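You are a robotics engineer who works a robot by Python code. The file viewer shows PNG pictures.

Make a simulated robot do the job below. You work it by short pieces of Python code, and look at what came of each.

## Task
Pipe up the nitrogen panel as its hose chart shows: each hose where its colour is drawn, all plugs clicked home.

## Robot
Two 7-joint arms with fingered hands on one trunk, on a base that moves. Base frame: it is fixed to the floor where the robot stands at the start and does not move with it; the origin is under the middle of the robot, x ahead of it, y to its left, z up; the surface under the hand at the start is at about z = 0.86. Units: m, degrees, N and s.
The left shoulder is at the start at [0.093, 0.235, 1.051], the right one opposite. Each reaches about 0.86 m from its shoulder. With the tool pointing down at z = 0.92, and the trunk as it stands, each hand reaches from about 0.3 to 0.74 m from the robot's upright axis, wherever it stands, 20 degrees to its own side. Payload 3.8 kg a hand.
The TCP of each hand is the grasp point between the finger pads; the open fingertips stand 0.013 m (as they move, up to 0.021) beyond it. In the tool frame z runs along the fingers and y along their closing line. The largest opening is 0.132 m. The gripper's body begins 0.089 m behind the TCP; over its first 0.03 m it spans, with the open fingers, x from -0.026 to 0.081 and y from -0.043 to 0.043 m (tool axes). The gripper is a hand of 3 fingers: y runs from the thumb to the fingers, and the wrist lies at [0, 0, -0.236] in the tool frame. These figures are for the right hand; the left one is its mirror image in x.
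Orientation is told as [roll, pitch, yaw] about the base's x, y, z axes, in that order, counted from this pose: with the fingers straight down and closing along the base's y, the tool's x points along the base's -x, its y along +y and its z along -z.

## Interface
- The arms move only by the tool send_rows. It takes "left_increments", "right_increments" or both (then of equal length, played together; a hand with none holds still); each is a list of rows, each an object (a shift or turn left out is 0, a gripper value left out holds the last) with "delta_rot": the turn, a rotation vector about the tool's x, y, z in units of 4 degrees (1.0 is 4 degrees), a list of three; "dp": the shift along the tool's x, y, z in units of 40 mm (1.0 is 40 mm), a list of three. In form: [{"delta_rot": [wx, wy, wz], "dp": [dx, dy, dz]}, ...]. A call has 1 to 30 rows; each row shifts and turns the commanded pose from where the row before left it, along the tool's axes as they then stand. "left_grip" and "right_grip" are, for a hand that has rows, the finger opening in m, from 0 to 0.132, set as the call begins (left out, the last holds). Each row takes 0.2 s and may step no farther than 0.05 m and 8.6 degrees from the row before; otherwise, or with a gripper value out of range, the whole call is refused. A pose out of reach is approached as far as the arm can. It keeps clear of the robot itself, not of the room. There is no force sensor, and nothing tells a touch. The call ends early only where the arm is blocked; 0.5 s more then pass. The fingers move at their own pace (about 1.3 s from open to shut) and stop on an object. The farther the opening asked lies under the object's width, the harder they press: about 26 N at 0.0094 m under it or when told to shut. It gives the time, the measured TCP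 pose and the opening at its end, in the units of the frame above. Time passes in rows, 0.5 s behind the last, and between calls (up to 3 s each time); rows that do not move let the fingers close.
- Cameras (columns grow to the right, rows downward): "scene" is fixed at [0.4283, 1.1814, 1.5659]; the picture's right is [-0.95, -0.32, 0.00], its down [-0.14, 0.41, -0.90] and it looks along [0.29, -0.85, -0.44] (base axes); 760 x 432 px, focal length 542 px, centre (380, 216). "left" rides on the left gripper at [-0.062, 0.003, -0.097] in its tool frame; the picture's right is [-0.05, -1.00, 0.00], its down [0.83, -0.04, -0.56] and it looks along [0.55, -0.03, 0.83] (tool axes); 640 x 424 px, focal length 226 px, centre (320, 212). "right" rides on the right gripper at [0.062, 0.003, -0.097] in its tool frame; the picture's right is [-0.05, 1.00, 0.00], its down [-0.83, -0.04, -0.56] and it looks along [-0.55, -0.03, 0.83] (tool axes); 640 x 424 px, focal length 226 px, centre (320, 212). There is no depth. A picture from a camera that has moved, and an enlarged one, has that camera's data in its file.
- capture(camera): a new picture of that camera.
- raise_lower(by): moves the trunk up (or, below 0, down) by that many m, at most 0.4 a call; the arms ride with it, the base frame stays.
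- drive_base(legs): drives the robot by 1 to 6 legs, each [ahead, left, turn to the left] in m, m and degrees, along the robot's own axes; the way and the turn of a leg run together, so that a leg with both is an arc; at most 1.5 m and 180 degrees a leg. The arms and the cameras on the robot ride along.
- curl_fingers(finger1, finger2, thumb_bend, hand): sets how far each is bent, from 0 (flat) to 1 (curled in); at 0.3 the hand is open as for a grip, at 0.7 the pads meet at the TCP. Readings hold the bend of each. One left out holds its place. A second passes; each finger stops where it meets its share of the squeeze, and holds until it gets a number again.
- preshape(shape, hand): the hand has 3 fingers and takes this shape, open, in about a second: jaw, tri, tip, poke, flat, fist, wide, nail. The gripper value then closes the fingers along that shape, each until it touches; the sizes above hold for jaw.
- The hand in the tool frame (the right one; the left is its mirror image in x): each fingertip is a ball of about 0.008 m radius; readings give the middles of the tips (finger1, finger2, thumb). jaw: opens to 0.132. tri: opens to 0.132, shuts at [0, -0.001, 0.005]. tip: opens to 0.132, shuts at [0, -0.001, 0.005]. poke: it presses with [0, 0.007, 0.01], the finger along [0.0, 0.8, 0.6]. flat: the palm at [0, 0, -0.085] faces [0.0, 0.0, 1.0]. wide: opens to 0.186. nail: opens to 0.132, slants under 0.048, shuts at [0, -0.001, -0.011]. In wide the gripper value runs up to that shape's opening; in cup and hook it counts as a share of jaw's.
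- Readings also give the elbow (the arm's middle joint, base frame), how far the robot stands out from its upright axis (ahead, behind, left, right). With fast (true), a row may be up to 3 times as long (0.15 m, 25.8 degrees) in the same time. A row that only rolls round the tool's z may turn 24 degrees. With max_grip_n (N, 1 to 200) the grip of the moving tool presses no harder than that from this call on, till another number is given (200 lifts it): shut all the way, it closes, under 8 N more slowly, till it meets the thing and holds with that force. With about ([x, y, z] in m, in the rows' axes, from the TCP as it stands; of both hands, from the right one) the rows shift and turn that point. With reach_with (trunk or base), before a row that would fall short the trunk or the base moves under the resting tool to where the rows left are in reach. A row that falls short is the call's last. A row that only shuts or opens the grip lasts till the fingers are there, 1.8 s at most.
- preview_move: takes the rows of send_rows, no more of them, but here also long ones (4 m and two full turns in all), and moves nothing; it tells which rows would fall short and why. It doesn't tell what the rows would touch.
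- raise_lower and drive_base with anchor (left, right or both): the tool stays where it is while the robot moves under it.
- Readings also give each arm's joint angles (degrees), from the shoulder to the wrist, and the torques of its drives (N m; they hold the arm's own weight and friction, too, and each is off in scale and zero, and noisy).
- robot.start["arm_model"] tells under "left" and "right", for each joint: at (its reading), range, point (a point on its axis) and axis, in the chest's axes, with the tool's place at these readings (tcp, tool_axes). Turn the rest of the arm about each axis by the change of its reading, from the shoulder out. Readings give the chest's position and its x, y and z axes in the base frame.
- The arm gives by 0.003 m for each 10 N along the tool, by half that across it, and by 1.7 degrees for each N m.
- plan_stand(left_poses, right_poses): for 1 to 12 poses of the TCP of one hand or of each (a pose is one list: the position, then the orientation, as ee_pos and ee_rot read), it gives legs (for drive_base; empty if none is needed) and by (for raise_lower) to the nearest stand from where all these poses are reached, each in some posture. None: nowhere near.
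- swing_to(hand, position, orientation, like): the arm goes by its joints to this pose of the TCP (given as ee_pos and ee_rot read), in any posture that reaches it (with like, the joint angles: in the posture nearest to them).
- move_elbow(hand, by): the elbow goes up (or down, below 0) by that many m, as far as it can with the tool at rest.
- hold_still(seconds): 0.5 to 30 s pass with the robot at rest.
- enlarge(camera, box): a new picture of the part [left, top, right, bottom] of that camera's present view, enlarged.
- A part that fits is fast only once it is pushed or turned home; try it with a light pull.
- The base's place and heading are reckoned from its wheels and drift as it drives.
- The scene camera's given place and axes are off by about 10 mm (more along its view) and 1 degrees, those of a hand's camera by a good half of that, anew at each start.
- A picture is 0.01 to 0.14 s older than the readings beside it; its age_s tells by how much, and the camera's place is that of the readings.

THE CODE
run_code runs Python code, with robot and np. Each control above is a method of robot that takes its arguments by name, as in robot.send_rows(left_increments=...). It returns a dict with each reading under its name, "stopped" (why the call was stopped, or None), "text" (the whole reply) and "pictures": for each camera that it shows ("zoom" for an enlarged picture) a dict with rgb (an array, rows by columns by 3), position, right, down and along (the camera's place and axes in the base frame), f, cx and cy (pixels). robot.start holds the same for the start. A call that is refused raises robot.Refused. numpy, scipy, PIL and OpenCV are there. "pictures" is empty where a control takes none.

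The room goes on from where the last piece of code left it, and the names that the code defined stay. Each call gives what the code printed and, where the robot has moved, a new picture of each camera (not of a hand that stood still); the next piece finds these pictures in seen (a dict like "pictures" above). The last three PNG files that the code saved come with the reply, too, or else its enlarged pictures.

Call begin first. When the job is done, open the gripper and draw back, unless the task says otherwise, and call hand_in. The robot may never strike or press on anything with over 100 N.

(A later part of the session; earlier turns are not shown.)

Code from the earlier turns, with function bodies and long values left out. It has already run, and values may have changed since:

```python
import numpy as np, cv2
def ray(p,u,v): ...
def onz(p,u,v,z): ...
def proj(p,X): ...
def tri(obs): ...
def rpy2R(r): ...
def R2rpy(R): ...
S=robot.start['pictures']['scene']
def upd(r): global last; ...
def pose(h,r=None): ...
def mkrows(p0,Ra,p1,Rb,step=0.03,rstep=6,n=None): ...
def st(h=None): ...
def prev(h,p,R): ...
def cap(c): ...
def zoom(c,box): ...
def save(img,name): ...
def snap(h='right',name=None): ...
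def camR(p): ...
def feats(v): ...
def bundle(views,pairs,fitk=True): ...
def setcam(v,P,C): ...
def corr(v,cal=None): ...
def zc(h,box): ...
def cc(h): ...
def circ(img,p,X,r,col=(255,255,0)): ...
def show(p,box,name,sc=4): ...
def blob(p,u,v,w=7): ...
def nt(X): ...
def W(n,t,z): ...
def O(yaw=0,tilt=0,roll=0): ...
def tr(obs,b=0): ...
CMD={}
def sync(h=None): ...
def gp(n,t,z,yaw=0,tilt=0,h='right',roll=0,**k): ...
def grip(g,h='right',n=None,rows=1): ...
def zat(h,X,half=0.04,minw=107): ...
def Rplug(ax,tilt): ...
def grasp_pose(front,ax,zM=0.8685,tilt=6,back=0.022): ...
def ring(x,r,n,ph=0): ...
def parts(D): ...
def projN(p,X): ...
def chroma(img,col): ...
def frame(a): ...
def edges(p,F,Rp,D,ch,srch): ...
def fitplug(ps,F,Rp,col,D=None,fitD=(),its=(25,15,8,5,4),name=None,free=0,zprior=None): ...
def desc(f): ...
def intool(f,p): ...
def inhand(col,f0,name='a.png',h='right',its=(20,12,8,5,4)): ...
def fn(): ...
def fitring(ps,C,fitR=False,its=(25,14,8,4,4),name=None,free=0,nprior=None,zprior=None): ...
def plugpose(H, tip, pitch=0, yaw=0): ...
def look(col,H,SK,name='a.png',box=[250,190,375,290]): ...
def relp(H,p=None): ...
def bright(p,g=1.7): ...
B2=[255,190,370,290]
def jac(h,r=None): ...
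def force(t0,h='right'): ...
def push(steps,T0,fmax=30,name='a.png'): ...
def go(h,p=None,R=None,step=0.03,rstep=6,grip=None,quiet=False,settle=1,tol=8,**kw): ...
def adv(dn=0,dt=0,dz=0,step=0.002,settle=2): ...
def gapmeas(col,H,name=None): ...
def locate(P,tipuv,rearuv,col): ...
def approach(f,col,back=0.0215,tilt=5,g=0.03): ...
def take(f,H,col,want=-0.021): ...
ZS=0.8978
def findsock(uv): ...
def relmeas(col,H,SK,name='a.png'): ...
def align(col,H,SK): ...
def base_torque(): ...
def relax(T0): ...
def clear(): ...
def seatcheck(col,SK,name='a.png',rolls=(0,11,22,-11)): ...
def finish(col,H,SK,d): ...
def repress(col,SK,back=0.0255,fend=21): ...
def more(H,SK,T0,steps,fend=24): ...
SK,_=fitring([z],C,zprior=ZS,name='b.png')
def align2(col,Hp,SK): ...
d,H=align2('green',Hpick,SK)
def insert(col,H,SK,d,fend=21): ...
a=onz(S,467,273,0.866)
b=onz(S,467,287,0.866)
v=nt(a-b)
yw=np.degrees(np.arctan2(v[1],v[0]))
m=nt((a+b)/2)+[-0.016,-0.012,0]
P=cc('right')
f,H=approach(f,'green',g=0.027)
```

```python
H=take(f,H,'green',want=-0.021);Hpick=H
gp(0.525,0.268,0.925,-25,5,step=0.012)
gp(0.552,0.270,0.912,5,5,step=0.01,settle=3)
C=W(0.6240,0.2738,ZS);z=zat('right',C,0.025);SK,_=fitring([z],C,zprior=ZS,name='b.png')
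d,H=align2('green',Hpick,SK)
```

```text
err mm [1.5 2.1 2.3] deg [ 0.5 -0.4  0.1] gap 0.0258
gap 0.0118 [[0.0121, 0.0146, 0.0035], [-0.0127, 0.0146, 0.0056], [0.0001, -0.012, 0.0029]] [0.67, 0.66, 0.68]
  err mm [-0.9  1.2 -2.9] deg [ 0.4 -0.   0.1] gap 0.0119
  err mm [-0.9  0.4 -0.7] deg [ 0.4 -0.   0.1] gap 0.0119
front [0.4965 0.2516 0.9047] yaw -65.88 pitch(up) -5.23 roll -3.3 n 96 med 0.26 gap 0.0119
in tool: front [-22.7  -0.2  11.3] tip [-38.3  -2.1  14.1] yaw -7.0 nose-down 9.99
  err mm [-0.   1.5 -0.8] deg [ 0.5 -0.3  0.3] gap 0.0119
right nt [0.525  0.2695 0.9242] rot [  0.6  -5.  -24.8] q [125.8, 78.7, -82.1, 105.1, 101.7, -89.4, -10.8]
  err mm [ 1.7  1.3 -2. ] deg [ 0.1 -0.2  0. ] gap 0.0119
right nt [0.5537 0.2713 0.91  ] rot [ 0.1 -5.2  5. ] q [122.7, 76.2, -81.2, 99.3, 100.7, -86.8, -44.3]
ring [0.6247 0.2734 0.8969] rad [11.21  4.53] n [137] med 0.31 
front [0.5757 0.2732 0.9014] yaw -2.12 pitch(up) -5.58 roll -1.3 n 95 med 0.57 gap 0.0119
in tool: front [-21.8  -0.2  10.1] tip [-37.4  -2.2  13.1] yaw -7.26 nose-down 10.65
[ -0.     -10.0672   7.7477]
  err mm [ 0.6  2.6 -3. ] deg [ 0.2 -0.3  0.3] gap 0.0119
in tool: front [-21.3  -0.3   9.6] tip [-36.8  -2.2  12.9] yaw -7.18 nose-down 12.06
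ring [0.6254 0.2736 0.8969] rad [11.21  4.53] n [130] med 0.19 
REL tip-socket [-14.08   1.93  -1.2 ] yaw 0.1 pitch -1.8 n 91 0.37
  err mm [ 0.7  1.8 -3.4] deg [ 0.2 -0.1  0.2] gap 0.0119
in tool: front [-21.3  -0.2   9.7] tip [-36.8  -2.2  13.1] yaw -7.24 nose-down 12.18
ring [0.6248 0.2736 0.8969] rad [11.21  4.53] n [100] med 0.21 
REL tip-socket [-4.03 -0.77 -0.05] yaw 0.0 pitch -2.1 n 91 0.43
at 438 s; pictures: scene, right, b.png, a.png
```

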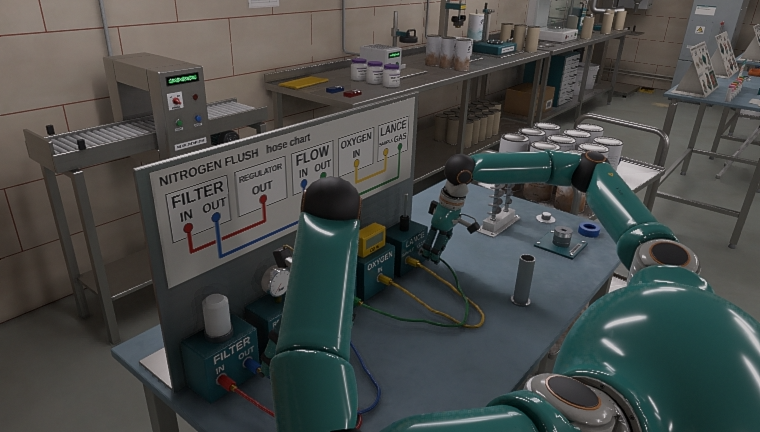

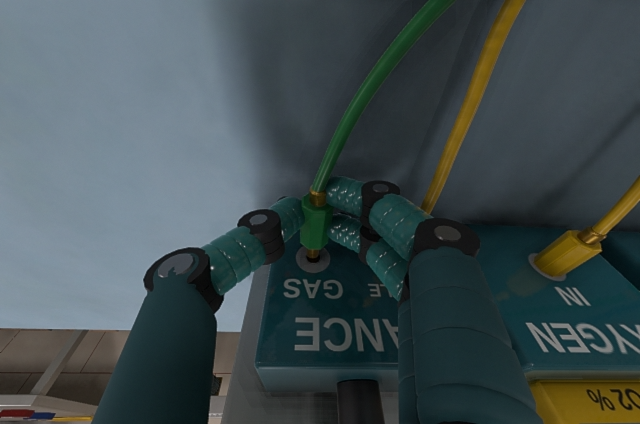

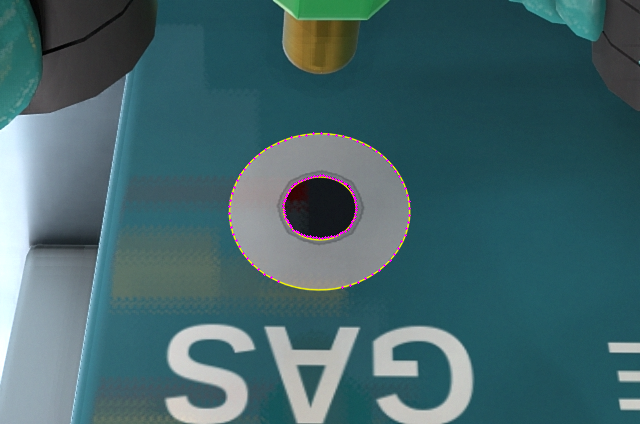

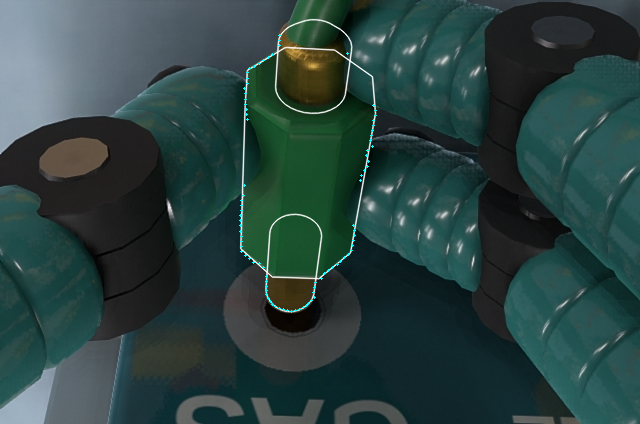

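```python
T0=finish('green',H,SK,d)
```

```text
err mm [ 0.2  1.6 -1.8] deg [ 0.2 -0.1  0.2] gap 0.0119
   depth -0.5 lat -0.5 1.8 F [ 0.2 -0.  -0.3]
   depth 1.9 lat 0.6 1.3 F [ 1.  -1.   1.1]
   depth 4.4 lat 0.1 1.5 F [ 3.5 -1.   1.5]
   depth 6.4 lat -0.6 1.4 F [ 3.8 -0.8  0.8]
   depth 7.9 lat 0.1 1.6 F [ 5.4 -1.8  0.9]
   depth 10.0 lat 0.1 1.5 F [ 9.  -0.2  1. ]
   depth 10.1 lat 0.3 1.8 F [11.2 -1.3  1.4]
   depth 12.4 lat -0.0 0.9 F [11.2 -1.8  1.5]
   depth 15.0 lat 0.6 1.5 F [12.7 -1.   1.5]
   depth 15.2 lat 0.5 1.4 F [16.6 -1.6  0.8]
   depth 15.4 lat -0.1 0.8 F [22.4 -1.4  1.2]
  err mm [-0.5  1.5 -1.5] deg [ 0.2 -0.2  0.3] gap 0.0118
F [ 0.8 -2.7  1.8]
gap 0.0255 [[0.0117, 0.0197, 0.0052], [-0.0117, 0.0198, 0.0051], [-0.0006, -0.0214, 0.0048]] [0.63, 0.63, 0.62]
  err mm [-1.2  0.4 -2.4] deg [ 0.2 -0.2  0.2] gap 0.025
ring [0.6246 0.274  0.8971] rad [11.21  4.53] n [40] med 0.14 
SEAT gap mm 0.07 lat 0.08 front [0.6236 0.274  0.8979] yaw 0.77 pitch(up) -2.10 roll -4.0 n 110 med 0.49
at 450 s; pictures: scene, right, b.png, a.png
```

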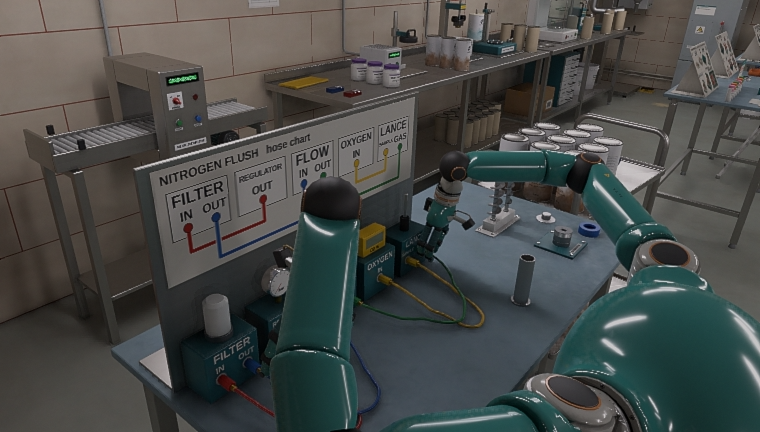

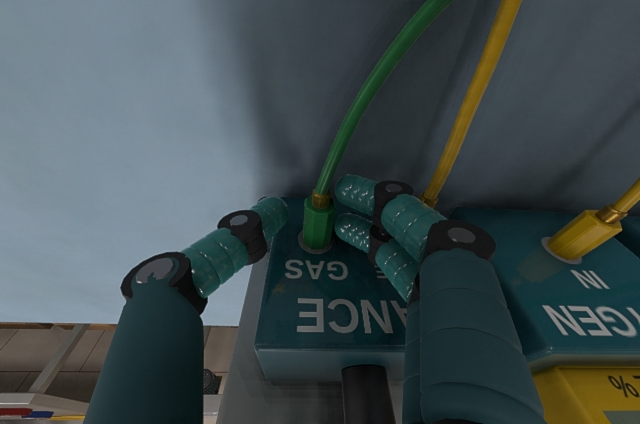

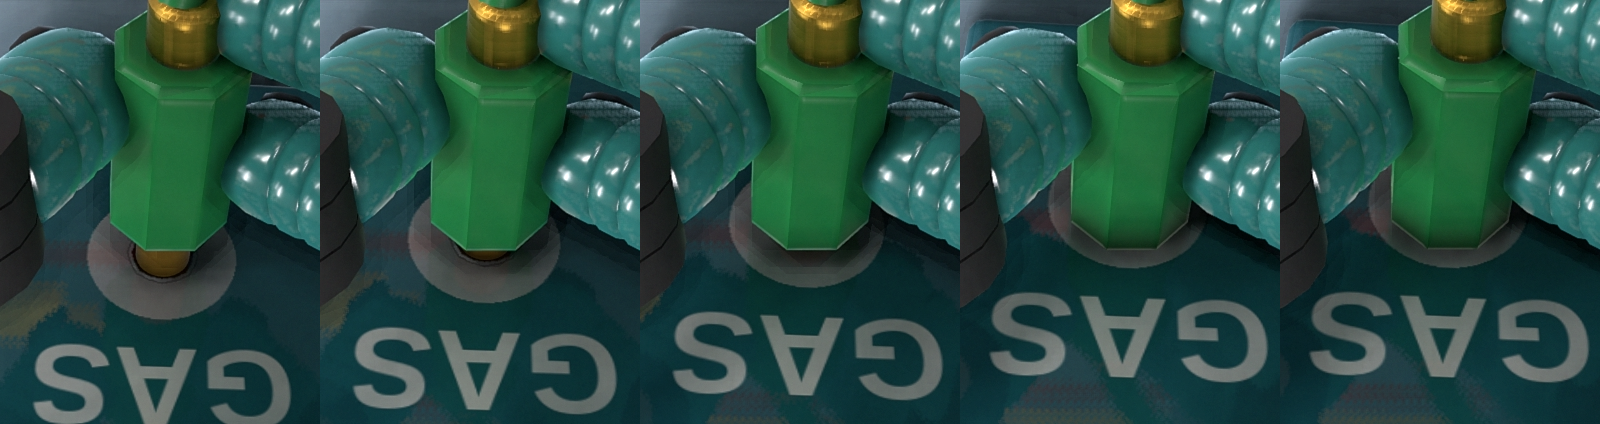

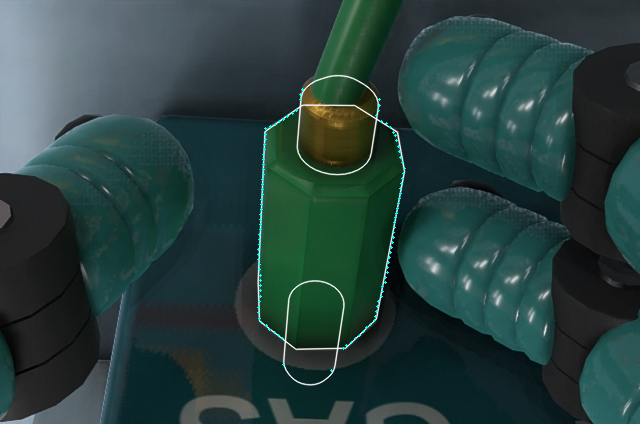

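```python
clear();sync()
gp(0.53,0.45,1.02,0,3,grip=0.07)
gp(0.52,0.601,1.00,0,0,settle=3)
P=cc('right');img=P['rgb'].copy()
th=np.linspace(0,2*np.pi,40)
for q in projN(P,np.array([W(0.520+0.023*np.cos(a),0.601+0.023*np.sin(a),0.859) for a in th])): cv2.circle(img,(int(q[0]),int(q[1])),1,(255,255,0),-1)
save(img,'a.png')
gp(0.45,0.40,1.02,0,0)
gp(0.36,0.25,1.005,0,0,settle=3)
P2_=cc('right')
```

```text
err mm [-1.7 -0.7 -1.4] deg [ 0.2 -0.2  0.2] gap 0.025
  err mm [-0.4 -1.8 -2.7] deg [ 0.2 -0.2  0.2] gap 0.025
  err mm [3.  2.  1.7] deg [-0.3  0.  -0.3] gap 0.069
right nt [0.533  0.452  1.0217] rot [-0.3 -3.  -0.3] q [139.4, 49.9, -79.1, 83.0, 110.2, -99.2, -24.3]
  err mm [2.2 1.2 0.5] deg [-0.1  0.  -0.2] gap 0.0691
right nt [0.5222 0.6022 1.0005] rot [-0.1  0.  -0.2] q [142.5, 24.5, -80.6, 59.7, 111.7, -98.4, -22.2]
  err mm [1.3 1.8 1.4] deg [-0.1  0.1 -0.2] gap 0.0691
right nt [0.4513 0.4018 1.0214] rot [-0.1  0.1 -0.2] q [138.4, 63.5, -75.0, 104.3, 117.0, -99.8, -15.3]
  err mm [0.6 3.2 1.1] deg [-0.1  0.1 -0.2] gap 0.0691
right nt [0.3606 0.2532 1.0061] rot [-0.1  0.1 -0.2] q [133.5, 96.1, -69.6, 128.0, 122.7, -101.5, -23.6]
at 461 s; pictures: scene, right, a.png
```

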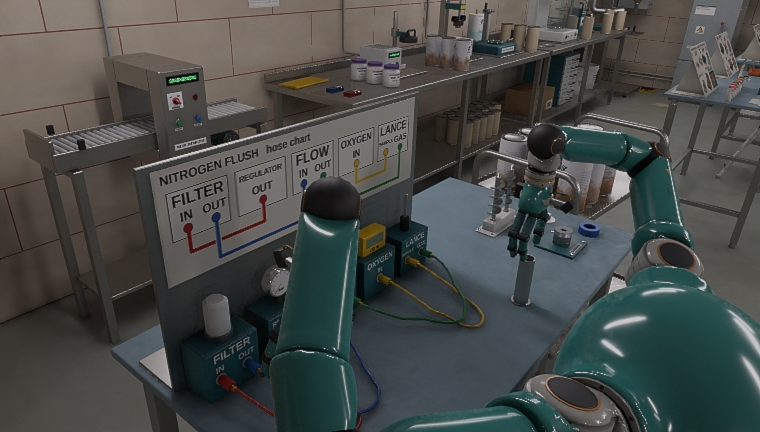

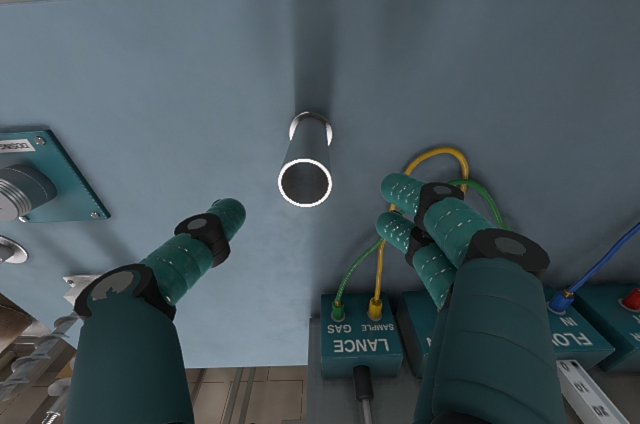

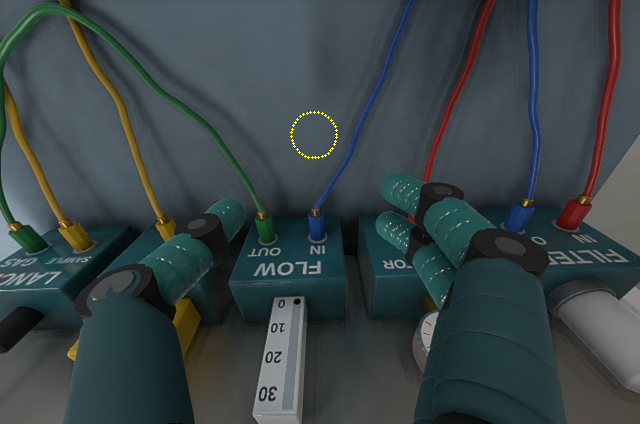

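```python
tp=nt(onz(P2_,305,182.5,0.9716));print(tp)
sync('right')
gp(tp[0],tp[1],0.945,0,0,step=0.012,settle=2)
grip(0.0,n=10,rows=4)
gp(tp[0],tp[1],0.96,0,0,step=0.005)
gp(tp[0]+0.01,tp[1],1.04,0,0,step=0.015)
save(zoom('scene',[440,190,600,340])['rgb'],'a.png')
gp(0.44,0.45,1.04,0,0,step=0.02)
gp(0.519,0.599,1.03,0,0,step=0.02)
gp(0.519,0.599,0.965,0,0,step=0.012,settle=3)
```

```text
[0.3579 0.2485 0.9716]
  err mm [-0.4 -0.  -0.3] deg [-0.1  0.1 -0.2] gap 0.0691
right nt [0.3574 0.2485 0.9447] rot [-0.1  0.1 -0.2] q [125.7, 99.2, -72.0, 135.1, 115.7, -93.2, -24.0]
gap 0.0269 [[0.0121, 0.0186, 0.0039], [-0.0126, 0.0216, 0.005], [-0.0004, -0.023, 0.0038]] [0.63, 0.62, 0.61]
  err mm [-1.2  0.3  1.2] deg [ 0.   0.1 -0.2] gap 0.0261
right nt [0.3567 0.2489 0.9612] rot [ 0.   0.1 -0.2] q [132.3, 99.2, -75.9, 133.5, 118.1, -94.9, -24.6]
  err mm [-2.  -2.2  1.2] deg [-0.1  0.1 -0.2] gap 0.0261
right nt [0.3659 0.2463 1.0412] rot [-0.1  0.1 -0.2] q [138.4, 94.8, -69.7, 122.4, 125.2, -106.7, -25.1]
  err mm [-2.6 -2.1  1.3] deg [-0.  -0.1 -0.2] gap 0.0258
right nt [0.4374 0.4479 1.0413] rot [-0.  -0.1 -0.2] q [143.1, 56.4, -75.6, 100.5, 119.5, -99.7, -10.7]
  err mm [ 0.5 -1.8  0.3] deg [ 0.1 -0.3 -0.1] gap 0.0258
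right nt [0.5195 0.5972 1.0303] rot [ 0.1 -0.3 -0.1] q [144.4, 25.0, -79.5, 57.8, 112.6, -101.0, -23.3]
  err mm [-0.6 -0.7  0.6] deg [ 0.1 -0.4 -0.1] gap 0.0258
right nt [0.5184 0.5983 0.9656] rot [ 0.1 -0.4 -0.1] q [138.8, 26.4, -81.4, 66.3, 109.7, -94.3, -19.2]
at 477 s; pictures: scene, right, a.png
```

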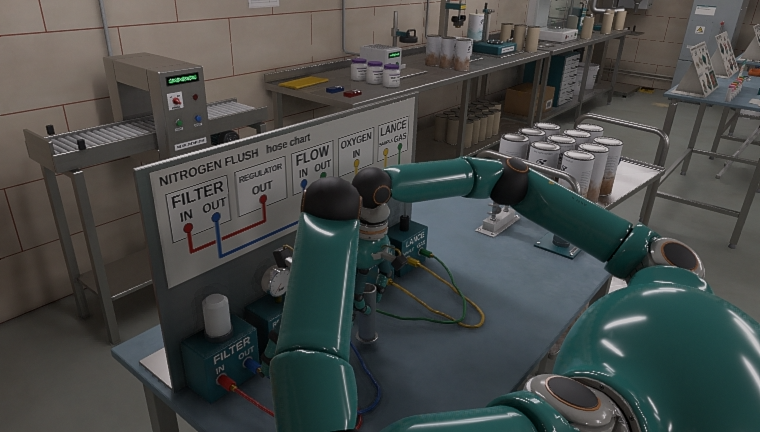

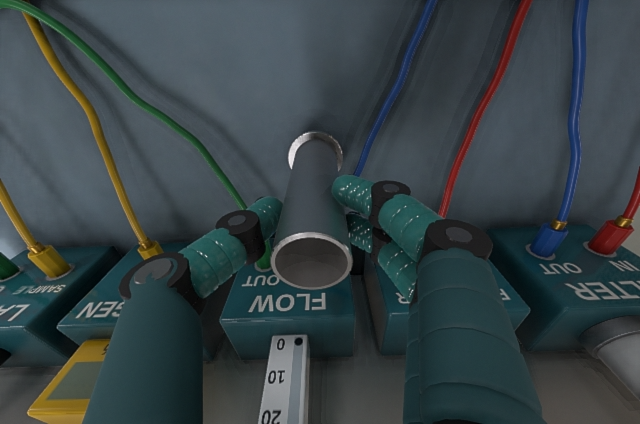

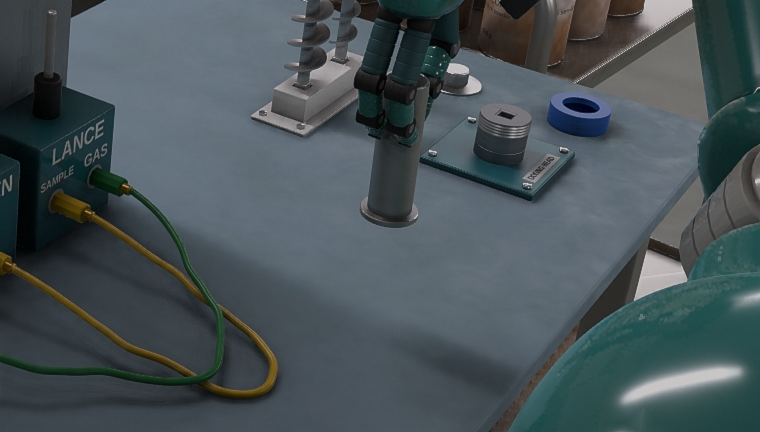

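```python
gp(0.519,0.599,0.9443,0,0,step=0.004,settle=2)
grip(0.07,n=200,rows=4)
gp(0.519,0.599,1.02,0,0,step=0.015)
P=cc('right');save(P['rgb'],'a.png')
gp(0.44,0.50,1.06,0,15,grip=0.132)
gp(0.40,0.30,1.08,0,20)
r=upd(robot.drive_base(legs=[[-0.2,0,0],[0,-0.1,0]]));sync()
save(np.clip(zoom('scene',[190,300,340,420])['rgb']*1.8,0,255),'b.png')
save(np.clip(zoom('scene',[310,230,460,360])['rgb']*1.8,0,255),'c.png')
```

```text
err mm [0.8 0.9 1.4] deg [ 0.1 -0.4 -0.1] gap 0.0258
right nt [0.5198 0.5999 0.9457] rot [ 0.1 -0.4 -0.1] q [137.0, 26.3, -81.8, 67.8, 108.4, -92.6, -18.5]
gap 0.069 [[0.0129, 0.0431, 0.0055], [-0.0119, 0.0419, 0.0054], [0.0001, -0.0443, 0.0035]] [0.49, 0.49, 0.49]
  err mm [ 0.7 -0.9  1.2] deg [ 0.1 -0.3 -0.1] gap 0.069
right nt [0.5197 0.5981 1.0212] rot [ 0.1 -0.3 -0.1] q [143.4, 25.0, -78.9, 58.9, 111.6, -100.5, -22.5]
  err mm [ 0.8 -1.1 -1.9] deg [ 0.1 -0.1  0.1] gap 0.1314
right nt [0.4408 0.4989 1.0581] rot [  0.1 -15.1   0.1] q [149.6, 50.7, -77.1, 104.5, 110.2, -94.8, -2.2]
  err mm [ 0.6 -1.8  1.4] deg [-0.1  0.2  0.2] gap 0.1314
right nt [0.4006 0.2982 1.0814] rot [ -0.1 -19.8   0.2] q [148.2, 88.9, -70.3, 126.6, 114.8, -100.3, -16.5]
at 489 s; pictures: scene, right, left, a.png, b.png, c.png
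```

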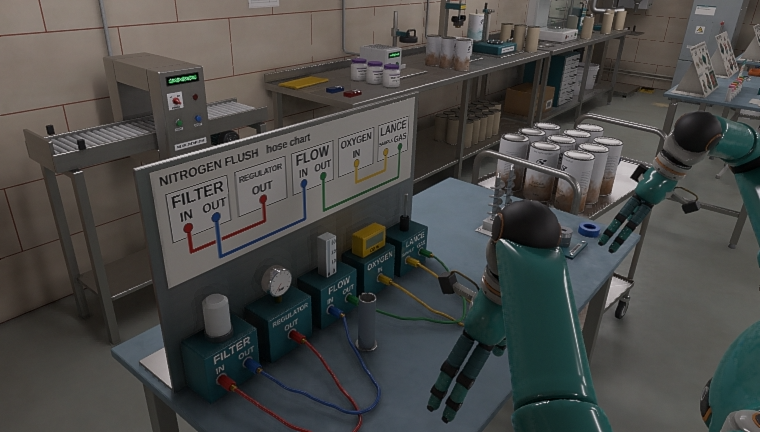

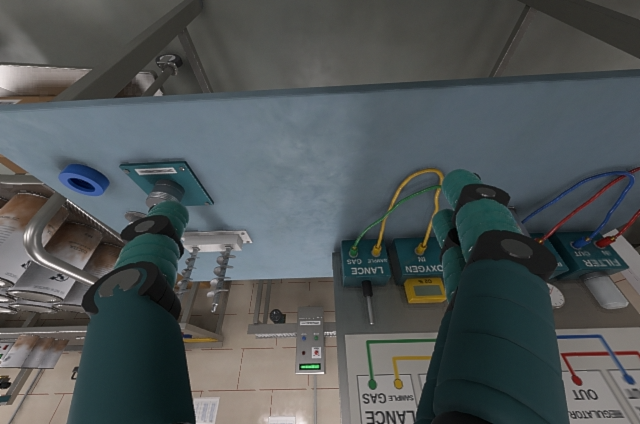

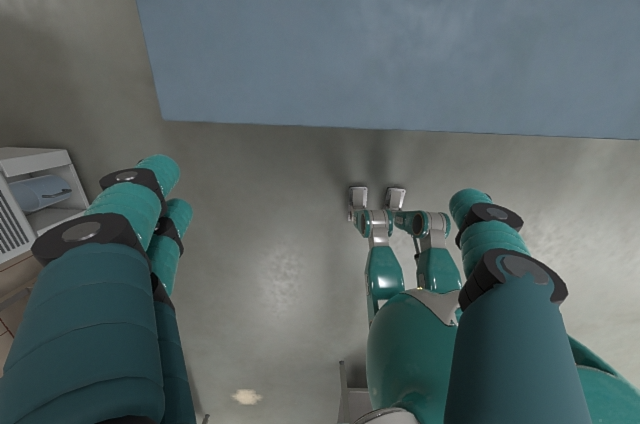

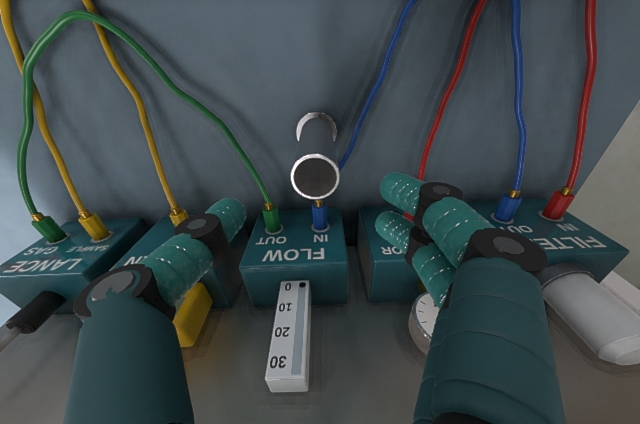

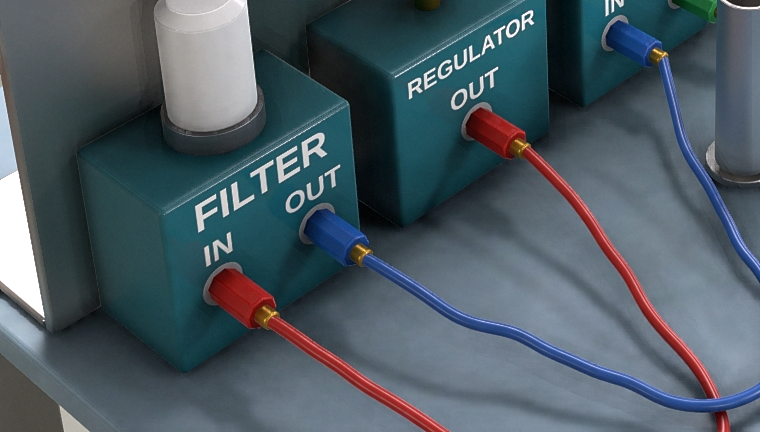

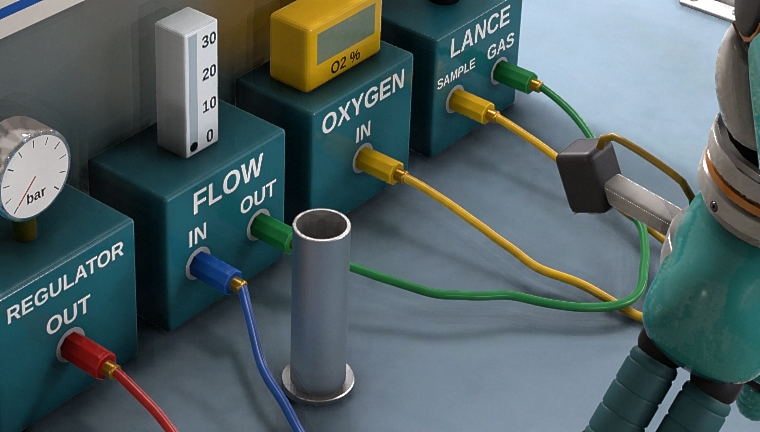

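```python
go('left',CMD['left'][0]+W(-0.02,0.12,0.0),None)
upd(robot.hold_still(seconds=8))
ims=[]
for u,v in [(238,375),(315,323),(365,292),(415,260)]:
    ims.append(np.clip(zoom('scene',[u-40,v-23,u+40,v+23])['rgb']*1.8,0,255)[:424,:750])
save(np.vstack([np.hstack(ims[:2]),np.hstack(ims[2:])]),'a.png')
E=cap('scene')
save(np.hstack([cv2.resize(x['rgb'][160:370,340:640],None,fx=2,fy=2,interpolation=cv2.INTER_CUBIC) for x in (S,E)]),'b.png')
```

```text
err mm [-2.2  0.7 -2.7] deg [-0.1 -0.  -0. ] gap 0.132
at 499 s; pictures: scene, left, a.png, b.png
```

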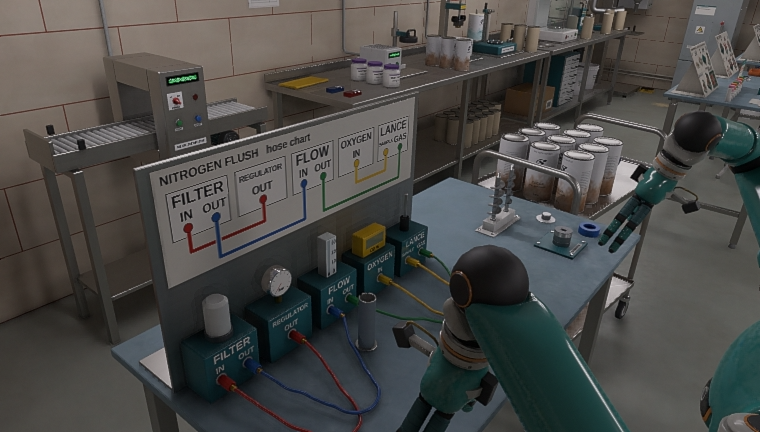

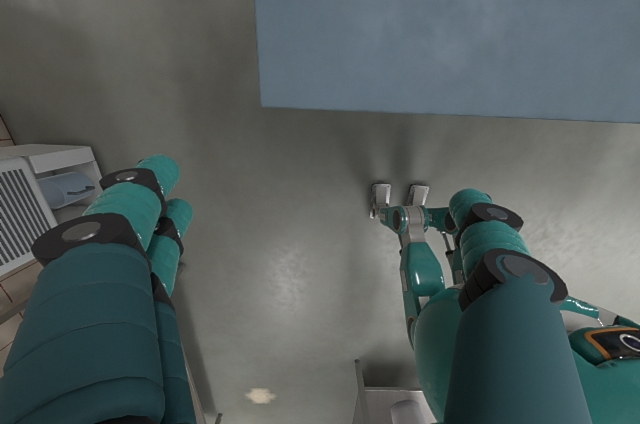

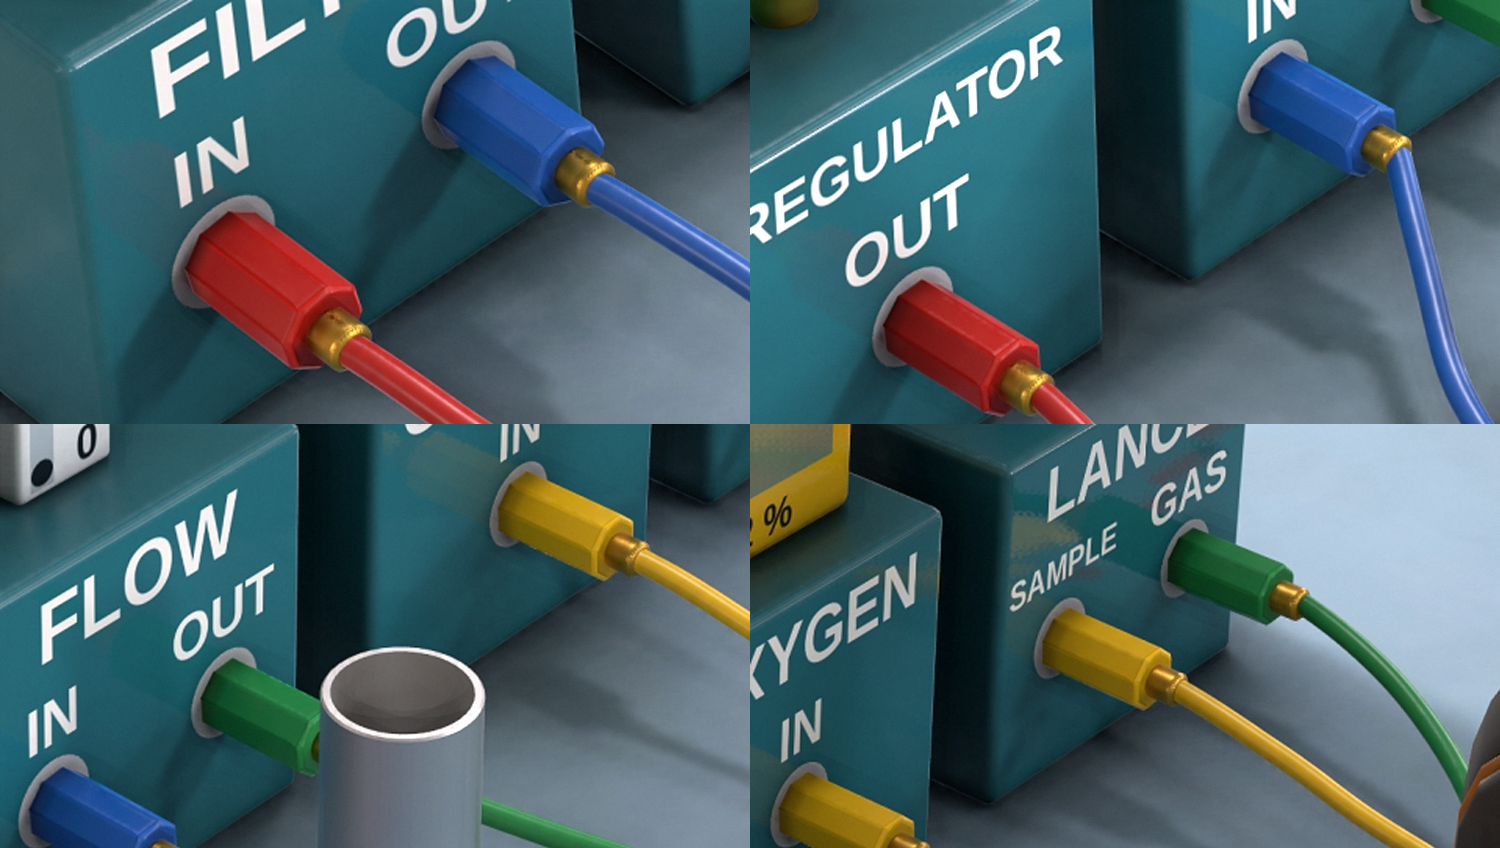

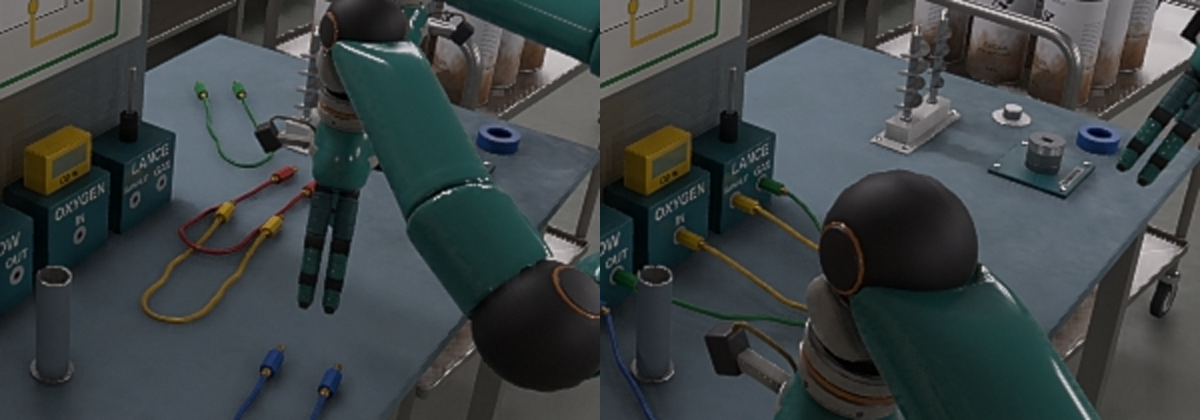

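Request:
hand_in()

```text
Handed in.
```

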